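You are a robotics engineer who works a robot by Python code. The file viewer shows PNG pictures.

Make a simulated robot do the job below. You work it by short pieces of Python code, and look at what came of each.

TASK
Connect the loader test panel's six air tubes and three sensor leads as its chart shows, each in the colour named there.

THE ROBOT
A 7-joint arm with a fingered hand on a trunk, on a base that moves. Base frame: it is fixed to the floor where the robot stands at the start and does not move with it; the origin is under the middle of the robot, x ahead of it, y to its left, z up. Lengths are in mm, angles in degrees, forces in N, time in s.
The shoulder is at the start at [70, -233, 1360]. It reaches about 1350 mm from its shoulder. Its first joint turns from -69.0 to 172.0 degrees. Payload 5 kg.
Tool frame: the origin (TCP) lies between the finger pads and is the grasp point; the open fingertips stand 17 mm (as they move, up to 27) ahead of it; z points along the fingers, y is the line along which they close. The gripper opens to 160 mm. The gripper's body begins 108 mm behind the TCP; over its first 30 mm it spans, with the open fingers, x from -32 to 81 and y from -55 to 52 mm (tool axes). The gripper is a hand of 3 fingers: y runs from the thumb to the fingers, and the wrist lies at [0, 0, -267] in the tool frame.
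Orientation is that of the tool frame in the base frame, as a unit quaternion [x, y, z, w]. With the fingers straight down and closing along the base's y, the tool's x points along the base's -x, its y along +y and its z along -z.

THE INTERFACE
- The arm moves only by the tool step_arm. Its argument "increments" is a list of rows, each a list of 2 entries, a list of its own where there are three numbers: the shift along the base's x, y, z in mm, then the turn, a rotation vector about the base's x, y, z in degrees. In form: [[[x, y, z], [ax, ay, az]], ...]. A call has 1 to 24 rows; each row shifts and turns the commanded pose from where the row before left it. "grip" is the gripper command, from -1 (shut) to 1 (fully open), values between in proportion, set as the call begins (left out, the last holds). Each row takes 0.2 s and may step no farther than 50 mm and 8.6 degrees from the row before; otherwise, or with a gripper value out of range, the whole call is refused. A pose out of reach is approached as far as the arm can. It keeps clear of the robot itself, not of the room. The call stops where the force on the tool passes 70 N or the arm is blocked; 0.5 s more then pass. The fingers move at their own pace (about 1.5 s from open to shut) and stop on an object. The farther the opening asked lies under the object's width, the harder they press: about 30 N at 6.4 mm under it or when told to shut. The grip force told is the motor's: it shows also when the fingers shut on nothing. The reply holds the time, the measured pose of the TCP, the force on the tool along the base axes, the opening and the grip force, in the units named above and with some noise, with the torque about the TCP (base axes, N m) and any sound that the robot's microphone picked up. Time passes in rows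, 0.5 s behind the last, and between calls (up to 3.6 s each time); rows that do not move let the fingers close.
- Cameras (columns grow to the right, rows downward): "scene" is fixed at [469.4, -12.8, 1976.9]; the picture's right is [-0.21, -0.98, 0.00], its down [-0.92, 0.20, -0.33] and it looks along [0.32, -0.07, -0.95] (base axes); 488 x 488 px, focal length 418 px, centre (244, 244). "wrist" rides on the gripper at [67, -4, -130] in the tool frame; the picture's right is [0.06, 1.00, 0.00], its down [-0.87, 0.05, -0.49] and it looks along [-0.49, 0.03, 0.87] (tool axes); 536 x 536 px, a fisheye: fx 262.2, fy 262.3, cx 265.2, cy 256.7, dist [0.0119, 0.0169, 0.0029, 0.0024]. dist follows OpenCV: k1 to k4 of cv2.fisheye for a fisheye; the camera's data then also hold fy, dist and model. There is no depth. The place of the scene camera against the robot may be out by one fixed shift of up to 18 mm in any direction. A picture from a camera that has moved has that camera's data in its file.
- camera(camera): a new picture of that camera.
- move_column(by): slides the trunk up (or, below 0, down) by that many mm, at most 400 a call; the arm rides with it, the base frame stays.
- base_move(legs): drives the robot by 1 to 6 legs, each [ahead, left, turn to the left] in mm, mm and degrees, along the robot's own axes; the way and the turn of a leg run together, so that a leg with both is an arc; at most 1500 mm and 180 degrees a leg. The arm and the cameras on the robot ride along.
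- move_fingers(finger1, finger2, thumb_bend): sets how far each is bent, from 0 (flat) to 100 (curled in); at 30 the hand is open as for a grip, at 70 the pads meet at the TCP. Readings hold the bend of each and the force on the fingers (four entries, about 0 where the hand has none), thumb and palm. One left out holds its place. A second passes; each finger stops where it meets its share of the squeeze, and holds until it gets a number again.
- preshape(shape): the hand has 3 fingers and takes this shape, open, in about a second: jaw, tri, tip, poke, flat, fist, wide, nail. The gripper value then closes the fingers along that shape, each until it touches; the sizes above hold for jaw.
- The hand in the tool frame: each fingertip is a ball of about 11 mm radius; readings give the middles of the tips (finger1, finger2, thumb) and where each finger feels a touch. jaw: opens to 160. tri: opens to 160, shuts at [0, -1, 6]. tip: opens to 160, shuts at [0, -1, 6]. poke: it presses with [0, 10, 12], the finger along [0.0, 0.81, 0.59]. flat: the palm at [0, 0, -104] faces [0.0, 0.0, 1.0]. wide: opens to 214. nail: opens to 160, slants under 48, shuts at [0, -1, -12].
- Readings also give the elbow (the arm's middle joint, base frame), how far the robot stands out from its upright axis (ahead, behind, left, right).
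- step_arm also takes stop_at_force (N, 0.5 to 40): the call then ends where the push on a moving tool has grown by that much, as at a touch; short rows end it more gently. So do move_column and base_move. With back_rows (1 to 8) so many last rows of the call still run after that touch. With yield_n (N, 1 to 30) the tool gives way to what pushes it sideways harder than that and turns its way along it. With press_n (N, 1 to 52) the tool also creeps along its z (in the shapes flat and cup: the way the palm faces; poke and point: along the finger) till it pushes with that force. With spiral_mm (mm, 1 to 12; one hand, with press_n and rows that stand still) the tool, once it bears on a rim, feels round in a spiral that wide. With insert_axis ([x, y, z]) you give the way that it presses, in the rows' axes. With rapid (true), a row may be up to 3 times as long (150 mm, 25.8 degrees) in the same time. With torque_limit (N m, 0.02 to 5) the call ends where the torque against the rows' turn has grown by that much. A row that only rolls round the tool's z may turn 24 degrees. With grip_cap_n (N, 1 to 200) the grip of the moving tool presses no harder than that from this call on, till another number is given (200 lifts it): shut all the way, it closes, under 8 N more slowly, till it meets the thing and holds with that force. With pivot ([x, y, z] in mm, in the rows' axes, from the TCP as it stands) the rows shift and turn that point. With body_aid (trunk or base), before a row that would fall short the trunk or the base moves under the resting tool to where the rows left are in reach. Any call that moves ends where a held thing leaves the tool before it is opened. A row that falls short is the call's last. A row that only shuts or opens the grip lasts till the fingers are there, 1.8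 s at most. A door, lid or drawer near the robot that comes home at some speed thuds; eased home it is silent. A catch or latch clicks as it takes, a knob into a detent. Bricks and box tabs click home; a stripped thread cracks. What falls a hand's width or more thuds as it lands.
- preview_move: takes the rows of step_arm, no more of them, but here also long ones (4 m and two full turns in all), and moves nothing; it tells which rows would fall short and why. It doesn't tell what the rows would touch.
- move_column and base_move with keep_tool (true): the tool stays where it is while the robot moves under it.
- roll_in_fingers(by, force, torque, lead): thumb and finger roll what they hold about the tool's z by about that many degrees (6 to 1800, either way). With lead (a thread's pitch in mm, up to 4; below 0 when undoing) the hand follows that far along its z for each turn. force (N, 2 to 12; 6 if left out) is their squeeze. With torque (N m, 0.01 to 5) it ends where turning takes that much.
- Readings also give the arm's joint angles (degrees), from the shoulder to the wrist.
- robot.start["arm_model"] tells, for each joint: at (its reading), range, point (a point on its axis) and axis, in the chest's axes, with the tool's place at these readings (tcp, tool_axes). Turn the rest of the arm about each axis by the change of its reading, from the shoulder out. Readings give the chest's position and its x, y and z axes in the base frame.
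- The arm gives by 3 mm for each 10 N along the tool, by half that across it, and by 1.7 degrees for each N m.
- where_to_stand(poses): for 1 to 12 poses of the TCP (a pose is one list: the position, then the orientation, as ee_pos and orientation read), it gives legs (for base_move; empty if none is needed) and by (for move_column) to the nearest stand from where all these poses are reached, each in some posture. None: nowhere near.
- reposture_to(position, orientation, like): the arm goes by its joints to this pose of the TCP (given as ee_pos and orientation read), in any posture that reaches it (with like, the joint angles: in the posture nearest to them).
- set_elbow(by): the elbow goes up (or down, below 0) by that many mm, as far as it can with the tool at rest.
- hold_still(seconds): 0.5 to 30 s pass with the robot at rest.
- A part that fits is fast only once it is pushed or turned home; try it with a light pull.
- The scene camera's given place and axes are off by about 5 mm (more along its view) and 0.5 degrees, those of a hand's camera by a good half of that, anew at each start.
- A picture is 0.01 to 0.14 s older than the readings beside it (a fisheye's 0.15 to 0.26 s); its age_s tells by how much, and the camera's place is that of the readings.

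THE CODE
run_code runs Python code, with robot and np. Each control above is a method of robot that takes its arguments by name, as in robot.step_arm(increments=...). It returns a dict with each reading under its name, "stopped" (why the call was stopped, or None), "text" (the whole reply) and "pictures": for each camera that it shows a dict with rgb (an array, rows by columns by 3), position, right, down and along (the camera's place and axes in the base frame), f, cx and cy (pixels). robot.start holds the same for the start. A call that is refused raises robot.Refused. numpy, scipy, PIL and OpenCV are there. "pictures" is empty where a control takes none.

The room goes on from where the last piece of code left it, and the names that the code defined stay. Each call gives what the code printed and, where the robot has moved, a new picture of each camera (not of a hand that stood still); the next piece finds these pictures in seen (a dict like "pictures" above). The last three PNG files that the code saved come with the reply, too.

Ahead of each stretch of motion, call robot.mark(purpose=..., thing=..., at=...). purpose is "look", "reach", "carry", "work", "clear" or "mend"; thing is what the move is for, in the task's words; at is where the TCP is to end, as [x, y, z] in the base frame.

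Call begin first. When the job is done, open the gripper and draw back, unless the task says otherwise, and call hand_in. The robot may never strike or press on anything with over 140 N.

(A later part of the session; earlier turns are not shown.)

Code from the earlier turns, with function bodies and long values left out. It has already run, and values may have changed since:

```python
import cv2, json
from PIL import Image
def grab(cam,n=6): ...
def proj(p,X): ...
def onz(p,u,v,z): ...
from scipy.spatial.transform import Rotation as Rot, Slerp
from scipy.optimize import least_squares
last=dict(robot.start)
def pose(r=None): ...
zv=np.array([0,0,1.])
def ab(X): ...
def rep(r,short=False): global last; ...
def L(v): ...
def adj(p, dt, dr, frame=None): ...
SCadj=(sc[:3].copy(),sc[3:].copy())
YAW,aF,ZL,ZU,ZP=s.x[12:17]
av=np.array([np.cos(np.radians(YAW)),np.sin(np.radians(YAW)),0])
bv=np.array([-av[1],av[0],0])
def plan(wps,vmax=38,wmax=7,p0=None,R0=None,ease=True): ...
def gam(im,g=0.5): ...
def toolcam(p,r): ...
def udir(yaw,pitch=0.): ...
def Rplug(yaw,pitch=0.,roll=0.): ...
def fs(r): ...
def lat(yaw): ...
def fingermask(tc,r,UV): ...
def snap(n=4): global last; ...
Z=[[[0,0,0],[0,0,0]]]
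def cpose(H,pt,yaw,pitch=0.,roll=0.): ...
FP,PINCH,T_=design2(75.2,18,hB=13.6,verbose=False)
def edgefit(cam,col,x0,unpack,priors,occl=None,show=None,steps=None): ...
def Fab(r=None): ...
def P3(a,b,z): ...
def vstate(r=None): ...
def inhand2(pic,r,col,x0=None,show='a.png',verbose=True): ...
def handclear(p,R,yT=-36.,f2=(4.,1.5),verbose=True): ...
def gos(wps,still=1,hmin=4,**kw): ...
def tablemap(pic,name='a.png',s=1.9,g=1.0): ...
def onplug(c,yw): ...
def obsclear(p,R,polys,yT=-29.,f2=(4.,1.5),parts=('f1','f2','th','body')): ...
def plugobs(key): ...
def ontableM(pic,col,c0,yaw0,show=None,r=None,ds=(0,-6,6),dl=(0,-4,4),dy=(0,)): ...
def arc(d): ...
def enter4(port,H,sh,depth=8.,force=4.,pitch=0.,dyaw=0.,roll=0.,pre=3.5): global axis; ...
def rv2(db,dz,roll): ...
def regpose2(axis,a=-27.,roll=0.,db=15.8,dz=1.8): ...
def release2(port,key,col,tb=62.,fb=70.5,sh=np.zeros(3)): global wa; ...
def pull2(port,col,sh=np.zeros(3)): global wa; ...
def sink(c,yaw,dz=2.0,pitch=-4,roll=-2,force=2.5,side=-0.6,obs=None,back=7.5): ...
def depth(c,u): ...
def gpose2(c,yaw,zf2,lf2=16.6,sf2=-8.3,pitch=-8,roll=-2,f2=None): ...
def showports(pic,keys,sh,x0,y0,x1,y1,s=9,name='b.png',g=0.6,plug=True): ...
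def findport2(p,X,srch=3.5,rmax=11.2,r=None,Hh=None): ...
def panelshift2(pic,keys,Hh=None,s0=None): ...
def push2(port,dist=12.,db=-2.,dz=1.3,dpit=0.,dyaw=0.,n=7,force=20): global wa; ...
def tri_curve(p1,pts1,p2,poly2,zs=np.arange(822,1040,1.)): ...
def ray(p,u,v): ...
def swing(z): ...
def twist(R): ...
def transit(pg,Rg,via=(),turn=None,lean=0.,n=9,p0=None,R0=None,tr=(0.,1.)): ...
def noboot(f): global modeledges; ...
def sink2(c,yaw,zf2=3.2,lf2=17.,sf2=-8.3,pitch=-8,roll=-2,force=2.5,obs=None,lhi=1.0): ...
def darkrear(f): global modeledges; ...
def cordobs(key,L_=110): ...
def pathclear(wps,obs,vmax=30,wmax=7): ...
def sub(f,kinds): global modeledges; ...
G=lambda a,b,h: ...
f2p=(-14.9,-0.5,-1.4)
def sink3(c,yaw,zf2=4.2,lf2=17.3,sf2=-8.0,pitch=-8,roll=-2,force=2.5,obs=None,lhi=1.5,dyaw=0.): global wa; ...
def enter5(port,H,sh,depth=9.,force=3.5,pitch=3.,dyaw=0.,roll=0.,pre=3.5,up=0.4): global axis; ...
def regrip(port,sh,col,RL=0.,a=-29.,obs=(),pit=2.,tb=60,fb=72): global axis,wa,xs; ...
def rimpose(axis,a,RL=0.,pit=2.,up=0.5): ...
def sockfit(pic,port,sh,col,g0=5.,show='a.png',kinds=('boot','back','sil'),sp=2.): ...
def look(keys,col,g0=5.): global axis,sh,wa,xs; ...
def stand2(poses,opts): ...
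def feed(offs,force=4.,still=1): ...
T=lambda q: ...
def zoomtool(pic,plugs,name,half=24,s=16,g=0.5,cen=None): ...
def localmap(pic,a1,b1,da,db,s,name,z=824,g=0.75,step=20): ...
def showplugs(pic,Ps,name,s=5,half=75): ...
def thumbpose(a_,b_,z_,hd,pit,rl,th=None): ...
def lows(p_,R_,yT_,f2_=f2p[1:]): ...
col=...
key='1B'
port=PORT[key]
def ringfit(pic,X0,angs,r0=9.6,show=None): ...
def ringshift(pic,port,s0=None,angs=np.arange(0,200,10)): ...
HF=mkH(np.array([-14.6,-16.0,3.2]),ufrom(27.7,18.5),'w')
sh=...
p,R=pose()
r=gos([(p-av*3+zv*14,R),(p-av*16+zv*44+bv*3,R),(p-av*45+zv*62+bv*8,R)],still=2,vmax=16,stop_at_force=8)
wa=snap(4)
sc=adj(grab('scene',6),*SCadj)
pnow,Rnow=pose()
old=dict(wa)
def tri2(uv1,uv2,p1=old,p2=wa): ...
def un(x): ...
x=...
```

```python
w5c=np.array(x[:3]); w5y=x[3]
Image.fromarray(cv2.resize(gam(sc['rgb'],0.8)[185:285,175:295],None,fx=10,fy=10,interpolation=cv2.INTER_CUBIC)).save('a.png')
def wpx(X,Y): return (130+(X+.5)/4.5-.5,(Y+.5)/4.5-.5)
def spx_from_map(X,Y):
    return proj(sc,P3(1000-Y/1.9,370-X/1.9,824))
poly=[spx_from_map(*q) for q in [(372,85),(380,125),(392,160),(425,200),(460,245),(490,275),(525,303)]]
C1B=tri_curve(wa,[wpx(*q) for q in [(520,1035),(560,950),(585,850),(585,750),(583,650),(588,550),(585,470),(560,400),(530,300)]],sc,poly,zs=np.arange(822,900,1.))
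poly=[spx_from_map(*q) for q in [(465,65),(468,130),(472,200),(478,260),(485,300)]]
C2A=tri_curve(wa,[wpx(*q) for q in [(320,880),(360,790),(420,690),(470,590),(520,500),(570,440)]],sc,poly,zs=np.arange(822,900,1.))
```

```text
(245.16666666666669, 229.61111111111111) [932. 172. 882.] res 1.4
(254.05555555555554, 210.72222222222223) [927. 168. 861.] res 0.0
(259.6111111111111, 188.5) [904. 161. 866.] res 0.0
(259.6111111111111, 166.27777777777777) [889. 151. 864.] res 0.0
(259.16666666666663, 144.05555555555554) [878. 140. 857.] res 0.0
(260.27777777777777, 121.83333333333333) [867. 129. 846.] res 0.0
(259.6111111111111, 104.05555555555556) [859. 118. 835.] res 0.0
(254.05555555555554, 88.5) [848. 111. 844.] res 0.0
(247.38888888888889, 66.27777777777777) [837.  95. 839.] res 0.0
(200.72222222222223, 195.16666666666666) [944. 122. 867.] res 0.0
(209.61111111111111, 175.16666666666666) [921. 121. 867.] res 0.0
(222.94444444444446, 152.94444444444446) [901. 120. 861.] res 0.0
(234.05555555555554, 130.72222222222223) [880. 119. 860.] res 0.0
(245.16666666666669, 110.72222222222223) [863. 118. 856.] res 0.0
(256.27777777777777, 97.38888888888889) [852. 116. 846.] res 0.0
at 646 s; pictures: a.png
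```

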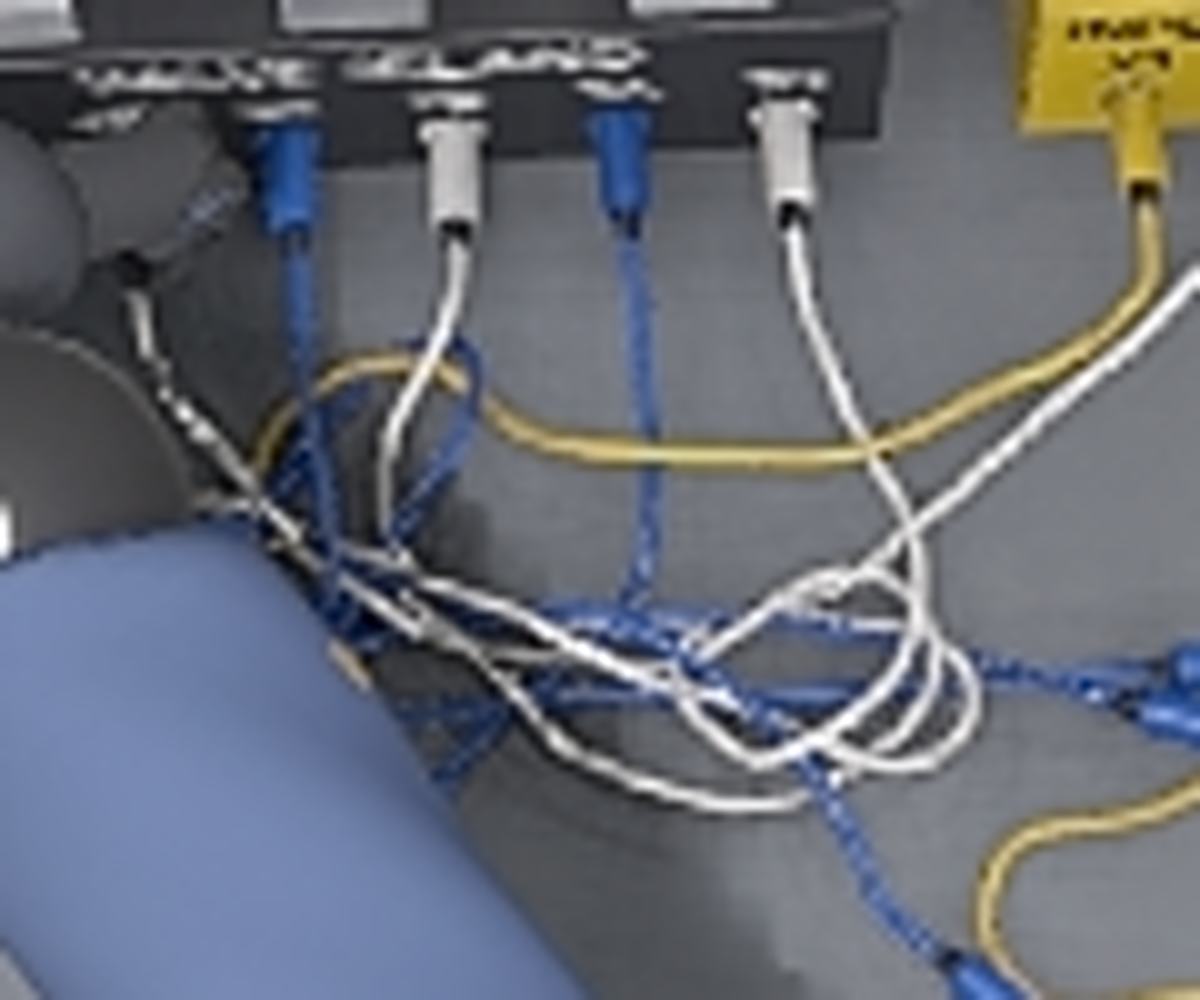

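```python
C1B=np.array([P3(*q) for q in [(938,171,873),(925,168,870),(904,161,866),(889,151,862),(878,140,856),(867,129,848),(857,118,842),(848,108,842)]])
print('camera',np.round(ab(wa['position']),1),wa['position'][2],'old',np.round(ab(old['position']),1),old['position'][2])
print('loopB leftmost',tri2((388,73),(335,130)),'loopA',tri2((366,57),(318,112)))
print('loopB front',tri2((345,118),(305,149)))
obs=[plugobs('1B')[0],plugobs('1B')[1],(C1B,2.5),plugobs('2A')[0],(C2A,2.5)]
print('f2p',f2p,'FP',FP.round(2))
for dy in (0,10,20):
  for roll in (0,-10,-20,-30):
    for pit in (0,-10,-20):
        pc,Rc=cpose(HF,w5c,w5y+dy,pit,roll)
        print(dy,roll,pit,obsclear(pc,Rc,obs,-33,(0,-2)),'box',handclear(pc,Rc,-33,(0,-2),False),lows(pc,Rc,-33,(0,-2)))
```

```text
camera [798.6 174.6] 1039.7998221238863 old [844.  165.5] 977.7160497600811
loopB leftmost (array([833.5, 171.3, 853.7]), array([ 3.3,  4.9, -5.8, -7.7])) loopA (array([833.2, 158.2, 848.8]), array([ 1.4,  1.5, -2.4, -2.4]))
loopB front (array([862.1, 168.2, 846.9]), array([ 0.7,  1.1, -1.1, -1.6]))
f2p (-14.9, -0.5, -1.4) FP [[-0.85 -0.5  -0.17]
 [-0.43  0.84 -0.33]
 [ 0.31 -0.21 -0.93]]
0 0 0 [9.1, 1.9, -12.7, 30.9, 16.5] box 32.5 {'f1': 1.4, 'f2': 6.4, 'th': 7.5}
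0 0 -10 [6.4, -0.5, -8.6, 36.8, 14.4] box 29.0 {'f1': 11.1, 'f2': 7.9, 'th': 8.3}
0 0 -20 [5.7, -0.4, -4.2, 42.0, 16.4] box 25.6 {'f1': 18.5, 'f2': 8.1, 'th': 7.7}
0 -10 0 [17.7, 10.3, -8.6, 39.3, 18.5] box 43.0 {'f1': -5.1, 'f2': 4.1, 'th': 11.4}
0 -10 -10 [15.7, 8.6, -4.5, 43.8, 14.0] box 39.1 {'f1': 5.1, 'f2': 5.6, 'th': 12.1}
0 -10 -20 [15.0, 8.5, -0.2, 48.0, 13.6] box 35.3 {'f1': 15.2, 'f2': 6.4, 'th': 11.9}
0 -20 0 [25.3, 17.4, -4.7, 46.5, 20.6] box 53.5 {'f1': -11.3, 'f2': 1.6, 'th': 15.1}
0 -20 -10 [23.6, 16.0, -0.8, 49.6, 14.2] box 50.2 {'f1': -1.0, 'f2': 3.2, 'th': 15.7}
0 -20 -20 [23.0, 16.0, 3.1, 52.3, 11.2] box 46.2 {'f1': 9.4, 'f2': 4.8, 'th': 16.0}
0 -30 0 [30.1, 22.5, -1.7, 51.4, 22.5] box 53.8 {'f1': -21.2, 'f2': -8.9, 'th': 18.5}
0 -30 -10 [29.0, 21.4, 2.2, 53.2, 14.8] box 53.3 {'f1': -7.4, 'f2': -1.2, 'th': 19.0}
0 -30 -20 [28.4, 21.1, 3.3, 54.7, 9.4] box 52.8 {'f1': 4.0, 'f2': 2.7, 'th': 19.1}
10 0 0 [6.5, -0.8, -9.7, 34.7, 6.5] box 29.9 {'f1': 1.4, 'f2': 6.4, 'th': 7.5}
10 0 -10 [7.0, 0.3, -4.5, 41.4, 3.8] box 28.2 {'f1': 11.1, 'f2': 7.9, 'th': 8.3}
10 0 -20 [8.8, 3.6, -1.9, 46.9, 6.8] box 26.5 {'f1': 18.5, 'f2': 8.1, 'th': 7.7}
10 -10 0 [15.8, 8.3, -6.0, 41.3, 10.1] box 40.8 {'f1': -5.1, 'f2': 4.1, 'th': 11.4}
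10 -10 -10 [16.1, 8.8, -1.4, 46.7, 4.0] box 38.9 {'f1': 5.1, 'f2': 5.6, 'th': 12.1}
10 -10 -20 [17.5, 10.8, -1.9, 51.1, 3.0] box 37.1 {'f1': 15.2, 'f2': 6.4, 'th': 11.9}
10 -20 0 [23.7, 15.8, -3.1, 47.2, 14.4] box 51.4 {'f1': -11.3, 'f2': 1.6, 'th': 15.1}
10 -20 -10 [23.8, 16.2, 1.6, 51.3, 5.9] box 50.6 {'f1': -1.0, 'f2': 3.2, 'th': 15.7}
10 -20 -20 [24.6, 17.4, -2.1, 54.6, 0.4] box 48.7 {'f1': 9.4, 'f2': 4.8, 'th': 16.0}
10 -30 0 [28.8, 21.2, -0.5, 51.7, 18.9] box 51.7 {'f1': -21.2, 'f2': -8.9, 'th': 18.5}
10 -30 -10 [28.6, 21.3, 4.1, 54.6, 8.5] box 51.5 {'f1': -7.4, 'f2': -1.2, 'th': 19.0}
10 -30 -20 [29.0, 22.0, -2.3, 56.6, 0.0] box 51.2 {'f1': 4.0, 'f2': 2.7, 'th': 19.1}
20 0 0 [6.2, -0.7, -5.5, 39.7, -4.6] box 28.5 {'f1': 1.4, 'f2': 6.4, 'th': 7.5}
20 0 -10 [9.2, 3.5, -7.9, 46.4, -7.7] box 28.6 {'f1': 11.1, 'f2': 7.9, 'th': 8.3}
20 0 -20 [13.2, 8.4, -8.6, 51.6, -3.0] box 28.7 {'f1': 18.5, 'f2': 8.1, 'th': 7.7}
20 -10 0 [15.1, 7.7, -2.9, 44.1, 2.0] box 39.5 {'f1': -5.1, 'f2': 4.1, 'th': 11.4}
20 -10 -10 [17.4, 10.4, -6.9, 50.1, -7.4] box 39.7 {'f1': 5.1, 'f2': 5.6, 'th': 12.1}
20 -10 -20 [20.3, 14.1, -9.6, 54.6, -6.4] box 39.8 {'f1': 15.2, 'f2': 6.4, 'th': 11.9}
20 -20 0 [22.7, 15.0, -1.0, 48.6, 8.8] box 50.3 {'f1': -11.3, 'f2': 1.6, 'th': 15.1}
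20 -20 -10 [24.3, 16.8, -5.0, 53.4, -2.3] box 50.2 {'f1': -1.0, 'f2': 3.2, 'th': 15.7}
20 -20 -20 [26.2, 19.4, -10.9, 57.3, -11.2] box 50.1 {'f1': 9.4, 'f2': 4.8, 'th': 16.0}
20 -30 0 [28.1, 20.4, 1.1, 52.5, 15.6] box 50.6 {'f1': -21.2, 'f2': -8.9, 'th': 18.5}
20 -30 -10 [28.8, 21.6, -0.0, 56.3, 4.2] box 50.6 {'f1': -7.4, 'f2': -1.2, 'th': 19.0}
20 -30 -20 [30.1, 23.3, -10.7, 59.0, -7.4] box 50.6 {'f1': 4.0, 'f2': 2.7, 'th': 19.1}
at 646 s; pictures: none, as the robot has not moved
```

```python
from scipy.interpolate import splprep,splev
def dense(pts,n=80):
    tck,_=splprep(np.array(pts,float).T,s=0,k=3); return np.array(splev(np.linspace(0,1,n),tck)).T
LBp=dense([wpx(*q) for q in [(610,560),(660,620),(720,652),(790,667),(860,658),(905,620),(920,560),(910,490),(880,445),(840,415)]])
LAp=dense([wpx(*q) for q in [(570,440),(630,392),(700,373),(770,390),(820,430),(840,490),(825,540),(770,575),(680,600)]])
for z in (825,835,845,855,865):
    q=proj(old,np.array([onz(wa,u,v,z) for u,v in LBp])); q2=proj(old,np.array([onz(wa,u,v,z) for u,v in LAp]))
    print(z,'B right',q[q[:,0].argmax()].round(1),'low',q[q[:,1].argmax()].round(1),'A right',q2[q2[:,0].argmax()].round(1),'top',q2[q2[:,1].argmin()].round(1))
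print('w5 check',proj(old,w5c))
```

```text
825 B right [386.6  82.5] low [347.8 124.3] A right [360.1  64.3] top [314.9  26.1]
835 B right [390.4  79.9] low [350.6 122.6] A right [363.3  61.2] top [316.9  22. ]
845 B right [394.9  76.9] low [353.9 120.6] A right [367.   57.6] top [319.4  17.4]
855 B right [400.   73.4] low [357.7 118.4] A right [371.4  53.5] top [322.2  12. ]
865 B right [406.1  69.4] low [362.2 115.7] A right [376.5  48.6] top [325.5   5.6]
w5 check [335.85 174.09]
at 646 s; pictures: none, as the robot has not moved
```

```python
def gpose3(c,yaw,s=-8.5,l=17.2,z=1.3,pitch=-8,roll=-10,up=0.,ppit=0.):
    R=Rplug(yaw+1,pitch,roll)@FP.T
    return np.array(c)+Rplug(yaw,ppit,roll)@np.array([s,l,z])+zv*up-R@np.array(f2p),R
LB=np.array([onz(wa,u,v,832) for u,v in LBp[::6]]); LA=np.array([onz(wa,u,v,840) for u,v in LAp[::6]])
obs=[plugobs('1B')[0],plugobs('1B')[1],(C1B,2.5),(C2A,2.5),(LB,2.5),(LA,2.5)]
for roll in (-6,-10,-14):
    for pit in (-6,-9,-12):
        pc,Rc=gpose3(w5c,w5y,pitch=pit,roll=roll)
        print(roll,pit,obsclear(pc,Rc,obs,-34,f2p[1:]),'f1',obsclear(pc,Rc,obs[3:],-34,f2p[1:],('f1',)),lows(pc,Rc,-34))
for up in (10,20,30,40,50,60):
    pc,Rc=gpose3(w5c,w5y,pitch=-9,roll=-10,up=up); print(up,obsclear(pc,Rc,obs,-34,f2p[1:]),obsclear(pc+udir(w5y)*up*0.5,Rc,obs,-34,f2p[1:]),obsclear(pc+udir(w5y)*up*0.5-av*up*0.2,Rc,obs,-34,f2p[1:]))
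```

```text
-6 -6 [15.8, 8.5, -5.7, 16.7, -4.0, -13.0] f1 [16.7, -2.4, -13.0] {'f1': 4.7, 'f2': 6.6, 'th': 11.8}
-6 -9 [15.2, 8.0, -4.4, 16.2, -3.6, -11.5] f1 [16.2, -1.0, -11.5] {'f1': 7.3, 'f2': 6.6, 'th': 11.6}
-6 -12 [14.7, 7.7, -3.0, 16.0, -3.3, -10.1] f1 [16.0, 0.5, -10.1] {'f1': 9.8, 'f2': 6.6, 'th': 11.3}
-10 -6 [19.4, 12.0, -4.1, 17.1, -6.0, -11.8] f1 [17.1, -4.0, -11.8] {'f1': 1.8, 'f2': 5.4, 'th': 13.1}
-10 -9 [18.9, 11.6, -2.7, 16.4, -5.6, -13.2] f1 [16.4, -2.7, -13.2] {'f1': 4.4, 'f2': 5.4, 'th': 12.9}
-10 -12 [18.4, 11.4, -1.4, 16.0, -5.2, -12.1] f1 [16.0, -1.0, -12.1] {'f1': 7.0, 'f2': 5.4, 'th': 12.6}
-14 -6 [22.8, 15.0, -2.3, 17.5, -8.0, -9.0] f1 [17.5, -4.7, -9.0] {'f1': -1.0, 'f2': 4.2, 'th': 14.4}
-14 -9 [22.3, 14.6, -0.9, 16.7, -7.6, -11.6] f1 [16.7, -3.9, -11.6] {'f1': 1.6, 'f2': 4.2, 'th': 14.1}
-14 -12 [22.0, 14.4, 0.5, 16.0, -7.2, -13.5] f1 [16.0, -2.7, -13.5] {'f1': 4.2, 'f2': 4.2, 'th': 13.8}
10 [21.4, 14.0, -2.0, 15.2, 3.8, -5.7] [20.8, 13.6, 1.9, 19.0, 3.2, -5.7] [22.6, 15.4, 2.5, 19.7, 2.5, -6.3]
20 [23.2, 15.3, -1.5, 16.9, 12.7, 3.0] [22.1, 14.9, 6.2, 24.5, 12.5, 3.0] [25.8, 18.5, 7.5, 25.8, 11.2, 2.2]
30 [24.4, 16.6, 0.1, 19.6, 22.0, 12.6] [23.3, 16.9, 10.8, 30.8, 22.4, 12.1] [28.6, 22.0, 12.9, 32.7, 20.7, 11.9]
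40 [24.4, 16.4, 4.3, 24.5, 31.5, 22.4] [23.0, 17.7, 17.4, 37.7, 31.7, 21.9] [29.9, 23.5, 19.7, 40.3, 30.3, 22.1]
50 [26.3, 19.2, 13.5, 31.1, 41.2, 32.3] [26.5, 23.0, 24.7, 45.8, 40.9, 32.2] [34.1, 28.8, 27.7, 48.9, 40.0, 32.6]
60 [30.8, 25.3, 23.2, 38.6, 51.0, 42.2] [32.9, 31.2, 33.3, 54.4, 50.3, 42.8] [40.5, 36.5, 37.0, 58.1, 49.9, 43.3]
at 646 s; pictures: none, as the robot has not moved
```

```python
pc,Rc=gpose3(w5c,w5y,pitch=-9,roll=-8,up=32); ph=pc+udir(w5y)*14-av*4
robot.mark(purpose='reach',thing='free plug of the white 1B tube',at=L(gpose3(w5c,w5y,pitch=-9,roll=-8)[0]))
p,R=pose(); Rm=Slerp([0,1],Rot.from_matrix([R,Rc]))(0.6).as_matrix()
wps=[((p+ph)/2+zv*14-av*8+bv*8,Rm),(ph,Rc)]
rows,X,Q=plan(wps,30,7); print([min(obsclear(x_,q.as_matrix(),obs,-35,(8.7,4.9))) for x_,q in zip(X,Q)])
r=gos(wps,still=0,vmax=30); r=rep(robot.move_fingers(finger2=75.5)); fs(r)
wa=snap(4); sc=adj(grab('scene',4),*SCadj)
x,cnt,rms,sd=edgefit(wa,'w',np.r_[w5c,w5y,0],un,lambda x:[(x[3]-w5y)/30,x[4]/15],lambda UV:fingermask(toolcam(wa,last),last,UV),'a.png'); print(np.round(ab(x[:3]),1),x[2].round(1),(x[3]-YAW).round(1),x[4].round(1),cnt,rms,sd.round(1))
Image.fromarray(gam(wa['rgb'])).resize((1072,1072),Image.LANCZOS).save('b.png')
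```

```text
[48.5, 50.1, 50.1, 48.4, 46.5, 44.4, 42.3, 39.4, 35.7, 30.0, 22.5, 15.0, 12.5, 11.5]
sim end q [  34.   22.  -13.   64.  -48.  -68. -111.] min margin 26 min clear 69 rows 13
   hand clear start 46 min 38 end 39
ee_pos [891.8, 48.9, 868.6] | contact_force [-0.1, -0.2, 0.7] | moment [0.09, -0.03, 0.0] | opening 40.0 | grip_force 0.1 | joint angles [33.8, 22.1, -12.6, 65.8, -48.3, -69.0, -109.8] | elbow [351.9, -190.8, 1127.7]  
     ["joints allow a turn about the tool's z of: [360.0, -150.0]"]
ee_pos [891.8, 48.9, 868.6] | contact_force [-0.2, -0.6, 0.3] | moment [-0.04, 0.0, 0.02] | opening 40.1 | grip_force 0.0 | joint angles [33.8, 22.0, -12.6, 65.8, -48.3, -69.0, -109.8] | elbow [351.9, -190.8, 1127.7]  
     ['mean force: [-0.01, 0.07, 0.06]']
   tips [[15.3, 17.1, -8.8], [-15.0, 0.4, -1.2], [-0.6, -34.9, 4.9]] [71.0, 75.0, 59.0] ff [0.0, 0.0, 0.0, 0.0, 0.0, 0.1] dist 38.6
[888.9 180.8] 838.9 70.8 -0.6 {'boot': 17, 'front': 13, 'back': 6, 'sil': 26} 0.4688978741976324 [0.5 0.6 1.3 0.4 1.2]
at 650 s; pictures: scene, wrist, a.png, b.png
```

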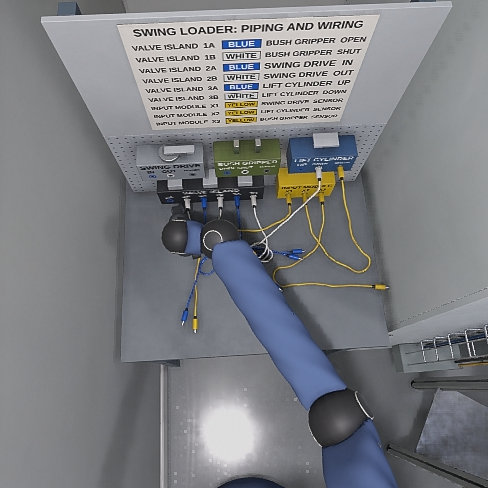

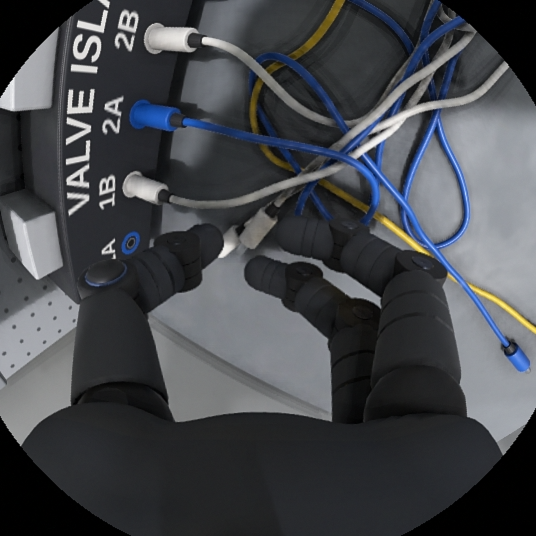

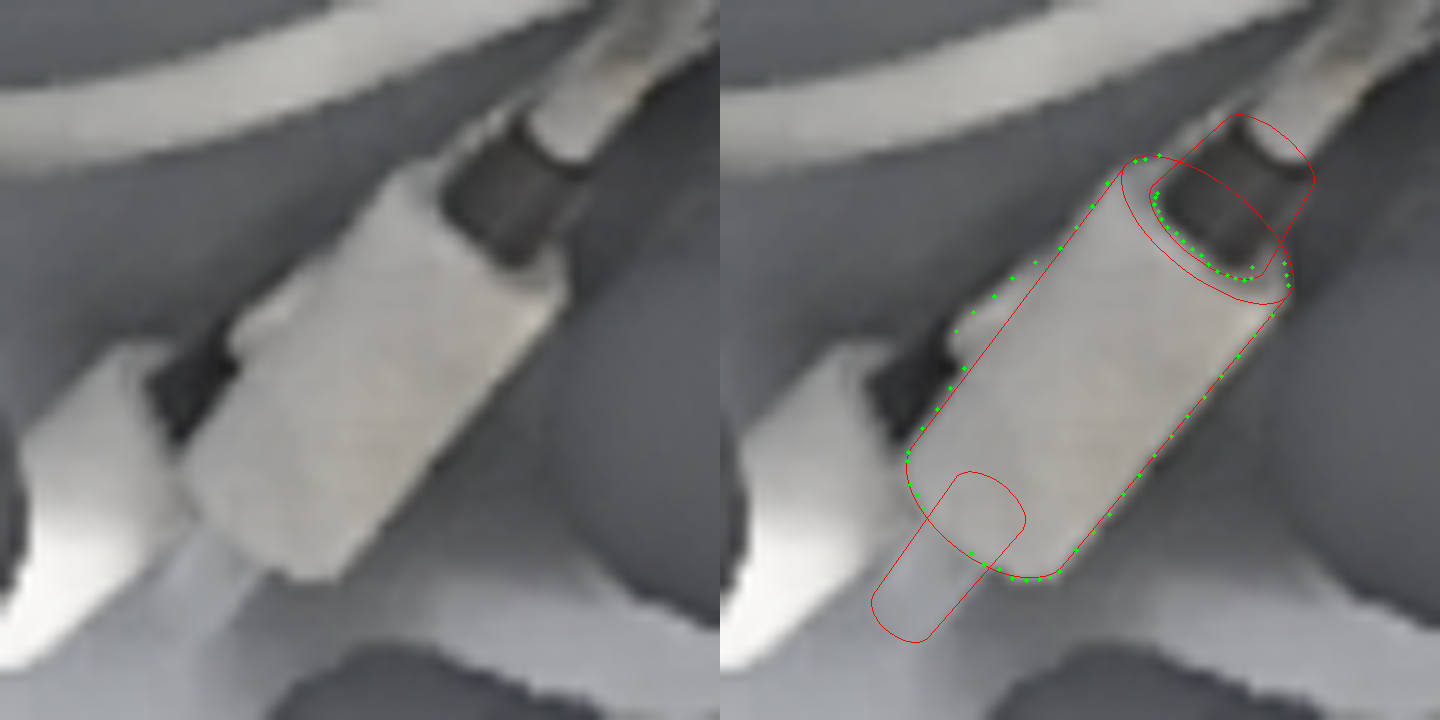

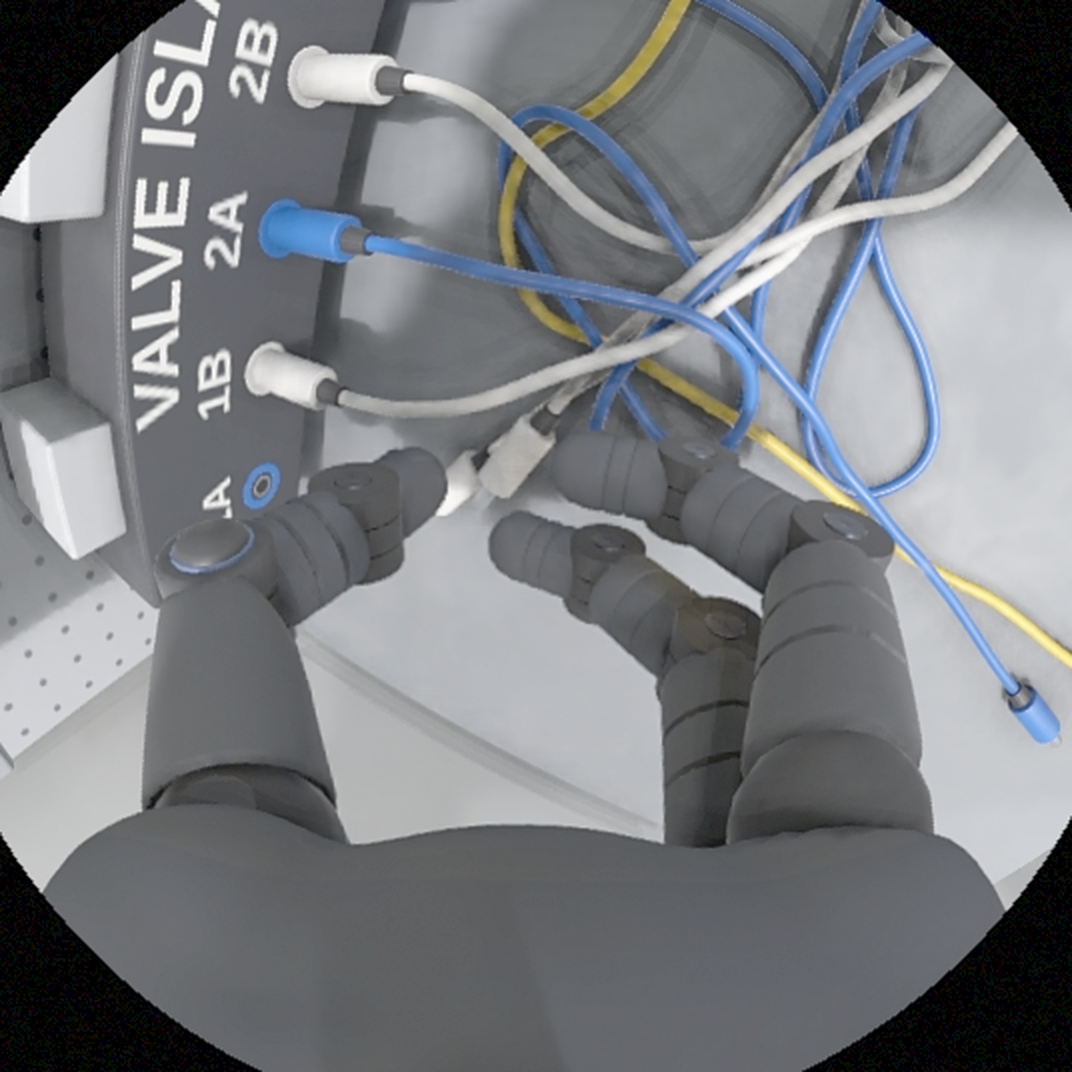

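```python
w5old=w5c.copy(); 
x2,cnt,rms,sd=edgefit(wa,'w',np.r_[x],un,lambda x:[(x[3]-w5y)/30,x[4]/3,(x[2]-837.2)/0.1],lambda UV:fingermask(toolcam(wa,last),last,UV),None); print(np.round(ab(x2[:3]),1),x2[2].round(1),(x2[3]-YAW).round(1),x2[4].round(1),cnt,rms)
w5c=np.array(x2[:3])+lat(w5y)*0.2; w5y=x2[3]
kw=dict(pitch=-9,roll=-8)
pg,Rg=gpose3(w5c,w5y,l=17.4,z=1.5,**kw); u_=udir(w5y); l_=lat(w5y)
wps=[(pg+zv*16+u_*7+l_*1.8,Rg),(pg+zv*5+u_*1.5+l_*1.0,Rg),(pg,Rg)]
rows,X,Q=plan(wps,vmax=4.8,wmax=3,ease=False); print(len(rows),robot.preview_move(increments=rows)['text'][:60])
r=rep(robot.step_arm(increments=rows+Z*2,stop_at_force=2.5)); fs(r); Fab(r)
wa=snap(3)
x,cnt,rms,sd=edgefit(wa,'w',np.r_[w5c,w5y,0],un,lambda x:[(x[3]-w5y)/30,x[4]/5,(x[2]-837.2)/1.5],lambda UV:fingermask(toolcam(wa,last),last,UV),'a.png'); print(np.round(ab(x[:3]),1),x[2].round(1),(x[3]-YAW).round(1),x[4].round(1),cnt,rms,sd.round(1))
onplug(x[:3],x[3])
```

```text
[889.5 181.7] 837.2 71.0 0.6 {'boot': 17, 'front': 13, 'back': 6, 'sil': 26} 0.4777051425882726
8 every row is in reach
fingertips at the last pose, as now be
ee_pos [889.4, 36.3, 840.7] | contact_force [0.5, 0.3, 0.7] | moment [-0.03, 0.05, -0.01] | opening 39.2 | grip_force 0.1 | joint angles [33.0, 23.2, -15.0, 64.2, -44.6, -66.1, -112.2] | elbow [350.0, -203.7, 1128.1] | STOP stopped in row 10: the force on the tool changed by as much as was asked; the commanded pose now lies on the row's line, as far along as the tool got
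     ['mean force: [0.53, 1.62, 2.98]', "joints allow a turn about the tool's z of: [360.0, -150.0]", "stopped in row 10: the force on the tool changed by as much as was asked; the commanded pose now lies on the row's line, as far along as the tool got"]
   tips [[14.4, 15.5, -10.2], [-15.0, 0.4, -1.2], [1.0, -34.1, 4.8]] [72.0, 75.0, 59.0] ff [0.0, 0.0, 0.0, 0.1, 0.0, 0.0] dist 38.5
   F mean a,b,z [0.3 1.7 3. ] now [0.5 0.4 0.7]
[888.3 179.7] 840.0 71.6 3.3 {'boot': 17, 'front': 8, 'back': 6, 'sil': 22} 0.5103982393977762 [0.5 0.8 1.1 0.4 1.1]
   f2 s,l,z [-4.2 18.7  0.4]  th [  0.4 -18.7   8.5]  hand yaw off -0.7
at 652 s; pictures: scene, wrist, a.png
```

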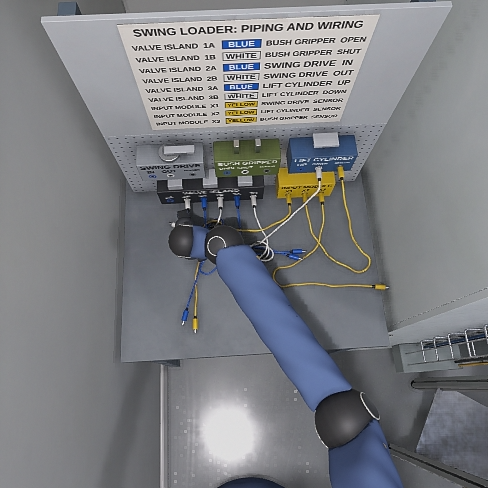

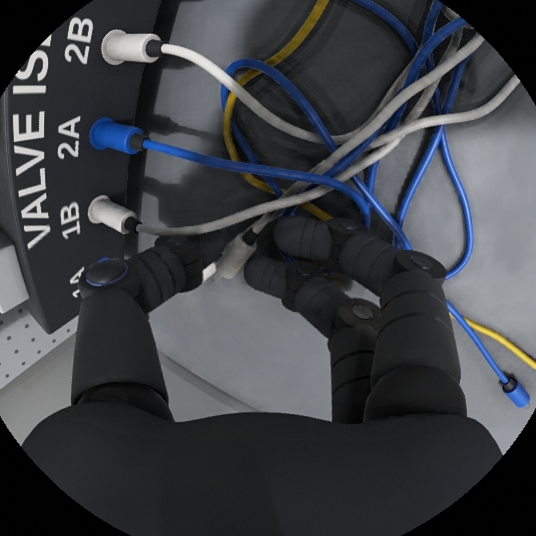

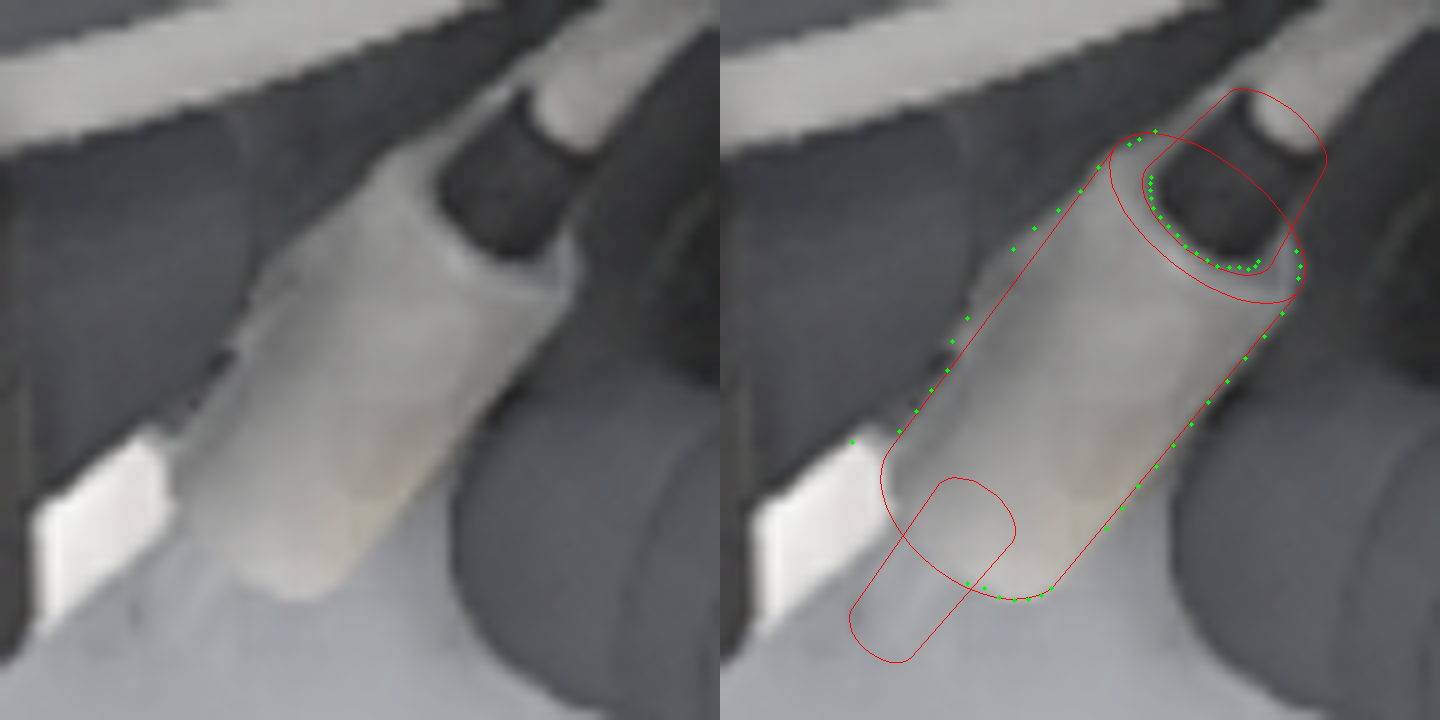

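```python
x2,cnt,rms,sd=edgefit(wa,'w',np.r_[x],un,lambda x:[(x[3]-w5y)/1,x[4]/1,(x[2]-837.0)/0.05],lambda UV:fingermask(toolcam(wa,last),last,UV),None); print(np.round(ab(x2[:3]),1),x2[2].round(1),(x2[3]-YAW).round(1),x2[4].round(1),cnt,rms)
w5c=np.array(x2[:3])+lat(w5y)*0.3; onplug(w5c,w5y)
p,R=pose(); print(lows(p,R,-34))
kw=dict(pitch=-12,roll=-3)
pg,Rg=gpose3(w5c,w5y,l=17.0,z=1.8,**kw); print(lows(pg,Rg,-34),obsclear(pg,Rg,obs,-34,f2p[1:]),obsclear(p,R,obs,-34,f2p[1:]))
rows,X,Q=plan([(pg,Rg)],vmax=2,wmax=2,ease=False); print(len(rows))
r=rep(robot.step_arm(increments=rows+Z*2,stop_at_force=4)); fs(r); Fab(r)
wa=snap(3)
x,cnt,rms,sd=edgefit(wa,'w',np.r_[w5c,w5y,0],un,lambda x:[(x[3]-w5y)/3,x[4]/2,(x[2]-837.0)/0.1],lambda UV:fingermask(toolcam(wa,last),last,UV),'a.png'); print(np.round(ab(x[:3]),1),x[2].round(1),(x[3]-YAW).round(1),x[4].round(1),cnt,rms,sd.round(1))
onplug(x[:3],x[3])
```

```text
[889.3 181.8] 837.0 72.0 5.0 {'boot': 17, 'front': 7, 'back': 6, 'sil': 22} 0.5108952808712875
   f2 s,l,z [-6.7 18.6  3.4]  th [ -1.7 -18.7  11.5]  hand yaw off -0.0
{'f1': 10.9, 'f2': 10.9, 'th': 17.2}
{'f1': 12.4, 'f2': 7.9, 'th': 10.8} [13.2, 5.9, -5.4, 14.2, -3.1, -8.3] [20.3, 12.8, -1.9, 16.0, -0.3, -9.2]
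3
ee_pos [888.5, 34.8, 836.4] | contact_force [-0.5, 2.7, 1.2] | moment [-0.04, -0.02, 0.04] | opening 38.5 | grip_force 0.0 | joint angles [35.8, 20.7, -10.5, 58.5, -50.5, -69.6, -111.5] | elbow [364.4, -171.9, 1134.9]  
     ['mean force: [0.29, 1.51, 1.67]', "joints allow a turn about the tool's z of: [360.0, -150.0]"]
   tips [[14.4, 15.5, -10.2], [-15.0, 0.4, -1.2], [1.0, -34.1, 4.8]] [72.0, 75.0, 59.0] ff [0.1, 0.0, 0.0, 0.1, 0.1, 0.0] dist 38.5
   F mean a,b,z [0.1 1.5 1.7] now [-0.9  2.6  1.2]
[888.6 179.3] 837.0 71.5 5.1 {'boot': 17, 'front': 5, 'back': 6, 'sil': 22} 0.3397590683572671 [0.1 0.1 0.1 0.4 0.9]
   f2 s,l,z [-5.7 18.6 -0.9]  th [ -1.4 -19.4   3.8]  hand yaw off -0.7
at 653 s; pictures: scene, wrist, a.png
```

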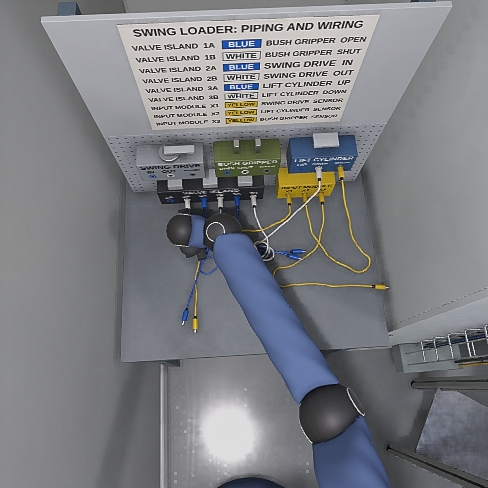

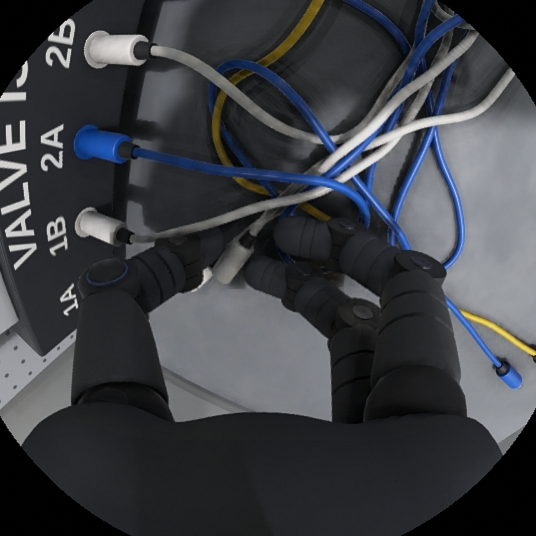

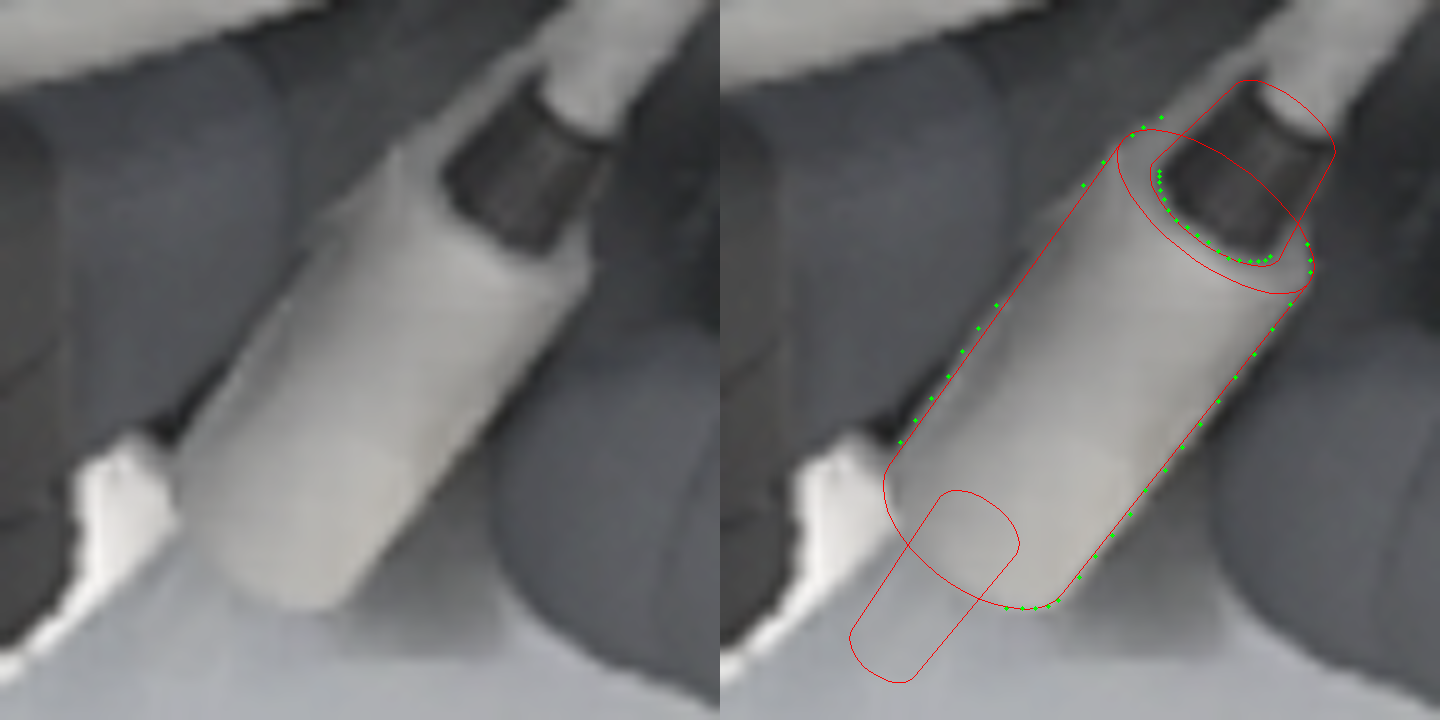

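```python
d=-udir(w5y)*2.4-lat(w5y)*1.3+zv*0.3
r=rep(robot.step_arm(increments=[[L(d/2),[0,0,0]]]*2,stop_at_force=4))
r=rep(robot.move_fingers(thumb_bend=64.3)); fs(r); Fab(r); vstate()
wa=snap(3)
x,cnt,rms,sd=edgefit(wa,'w',np.r_[x],un,lambda x:[(x[3]-w5y)/5,x[4]/4,(x[2]-837.0)/1],lambda UV:fingermask(toolcam(wa,last),last,UV),'a.png'); print(np.round(ab(x[:3]),1),x[2].round(1),(x[3]-YAW).round(1),x[4].round(1),cnt,rms,sd.round(1))
onplug(x[:3],x[3])
```

```text
ee_pos [888.5, 31.9, 837.5] | contact_force [0.5, 3.2, 2.0] | moment [-0.1, -0.06, 0.04] | opening 38.6 | grip_force 0.0 | joint angles [35.8, 20.9, -10.5, 58.5, -50.6, -69.5, -111.5] | elbow [365.9, -176.6, 1138.3]  
     ["joints allow a turn about the tool's z of: [360.0, -150.0]"]
ee_pos [888.6, 31.5, 837.3] | contact_force [0.8, 0.9, 2.1] | moment [-0.02, 0.01, 0.04] | opening 27.9 | grip_force 6.0 | joint angles [35.8, 20.8, -10.4, 58.4, -50.6, -69.5, -111.4] | elbow [363.6, -177.4, 1136.7]  
     ['mean force: [0.32, 1.81, 1.53]', 'touch: [-, [-10.9, -4.8, 2.9], [-4.0, -14.6, 6.3]]']
   tips [[14.4, 15.5, -10.2], [-15.5, 1.4, -0.1], [0.6, -22.1, 5.0]] [72.0, 74.0, 65.0] ff [0.0, 6.2, 0.0, 0.0, 6.3, 0.0] dist 28.9
   F mean a,b,z [0.1 1.8 1.5] now [0.7 1.  2.1]
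   dist 28.9  f2 touch offset [ 4.6 -6.2  3. ] 8.3  thumb offset [-4.6  7.5  1.3]
[886.2 178.6] 830.2 72.4 0.3 {'boot': 17, 'front': 14, 'back': 5, 'sil': 6} 0.40855752493798225 [0.4 0.8 1.2 0.4 1. ]
   f2 s,l,z [-6.1 14.8  3.9]  th [ -8.1 -14.    6.3]  hand yaw off -1.7
at 656 s; pictures: scene, wrist, a.png
```

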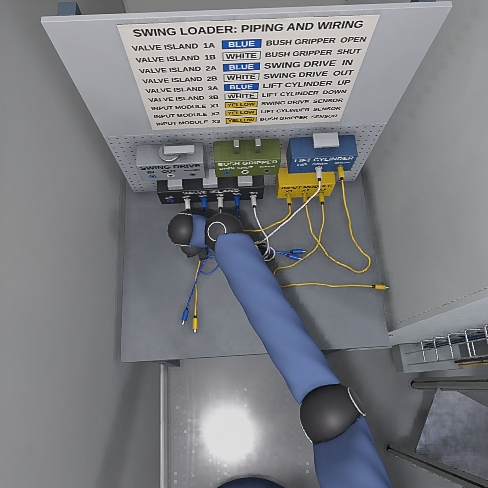

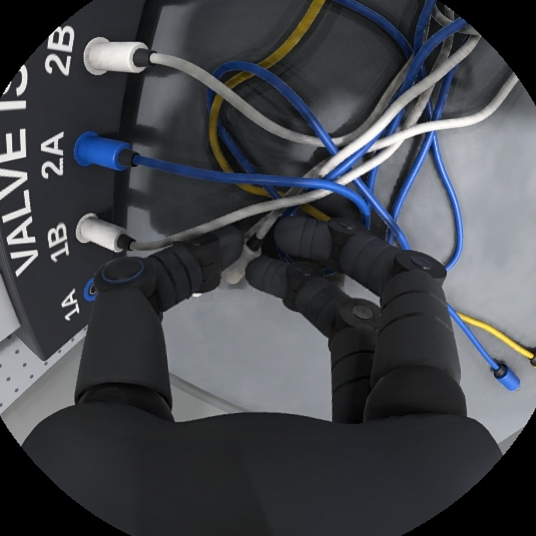

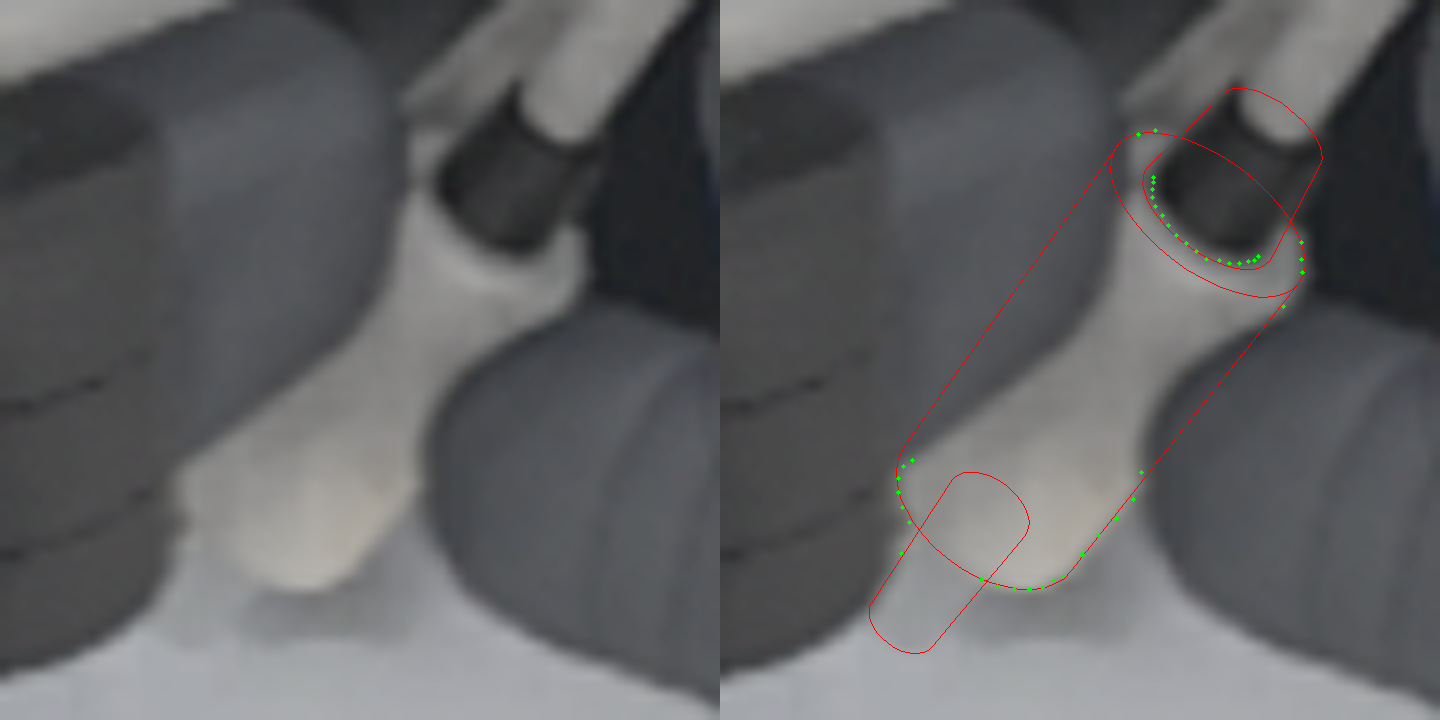

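```python
r=rep(robot.move_fingers(thumb_bend=65.5,finger2=80.)); fs(r); Fab(r); vstate()
r=rep(robot.hold_still(seconds=0.5)); fs(r); Fab(r); vstate()
wa=snap(3); c,u,xh=inhand2(wa,last,'w'); p,R=pose(); print(np.round(ab(p+R@c),1),(p+R@c)[2],np.degrees(np.arcsin((R@u)[2])))
```

```text
ee_pos [888.7, 31.6, 837.5] | contact_force [0.4, 1.8, 1.2] | moment [-0.03, 0.0, 0.04] | opening 28.7 | grip_force 10.0 | joint angles [35.8, 20.8, -10.4, 58.5, -50.6, -69.5, -111.4] | elbow [363.6, -177.4, 1136.7]  
     ['mean force: [-0.64, 0.81, 0.8]', 'touch: [-, [-9.8, -5.3, 6.7], [-4.4, -15.4, 4.6]]']
   tips [[14.4, 15.5, -10.2], [-15.4, 1.0, -2.0], [0.5, -22.3, 5.7]] [72.0, 75.0, 66.0] ff [0.0, 10.1, 0.0, 0.1, 10.0, 0.0] dist 29.2
   F mean a,b,z [-0.8  0.7  0.8] now [0.1 1.8 1.2]
   dist 29.2  f2 touch offset [ 5.6 -6.3  8.7] 12.1  thumb offset [-4.9  6.9 -1.1]
ee_pos [888.6, 31.6, 837.4] | contact_force [-0.1, 1.5, 0.5] | moment [-0.04, -0.02, -0.02] | opening 27.7 | grip_force 8.9 | joint angles [35.8, 20.8, -10.4, 58.4, -50.6, -69.5, -111.5] | elbow [365.3, -175.4, 1135.3]  
     ['mean force: [0.56, 1.97, 1.56]', 'touch: [-, [-9.6, -3.9, 4.6], [-4.9, -14.8, 5.3]]']
   tips [[14.4, 15.5, -10.2], [-14.2, 1.9, -1.2], [0.0, -21.3, 4.7]] [72.0, 75.0, 65.0] ff [0.1, 9.5, 0.0, 0.1, 8.7, 0.1] dist 27.8
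   F mean a,b,z [0.3 2.  1.6] now [-0.3  1.5  0.5]
   dist 27.8  f2 touch offset [ 4.6 -5.8  5.8] 9.4  thumb offset [-4.9  6.5  0.6]
inhand c [-14.33 -12.6    8.16] phi,tilt [29.35  5.9 ] sd [0.96 0.14 1.45 0.62 1.11] dT 14.8 d2 15.2 dM 2.5 s_T -22.3 s_2 -21.9 tip [-38.44 -26.16  11.02] {'boot': 15, 'front': 14, 'back': 3, 'sil': 5} rms 0.46
[885.8 179.3] 830.160617121514 0.4345304578676783
at 657 s; pictures: scene, wrist, a.png
```

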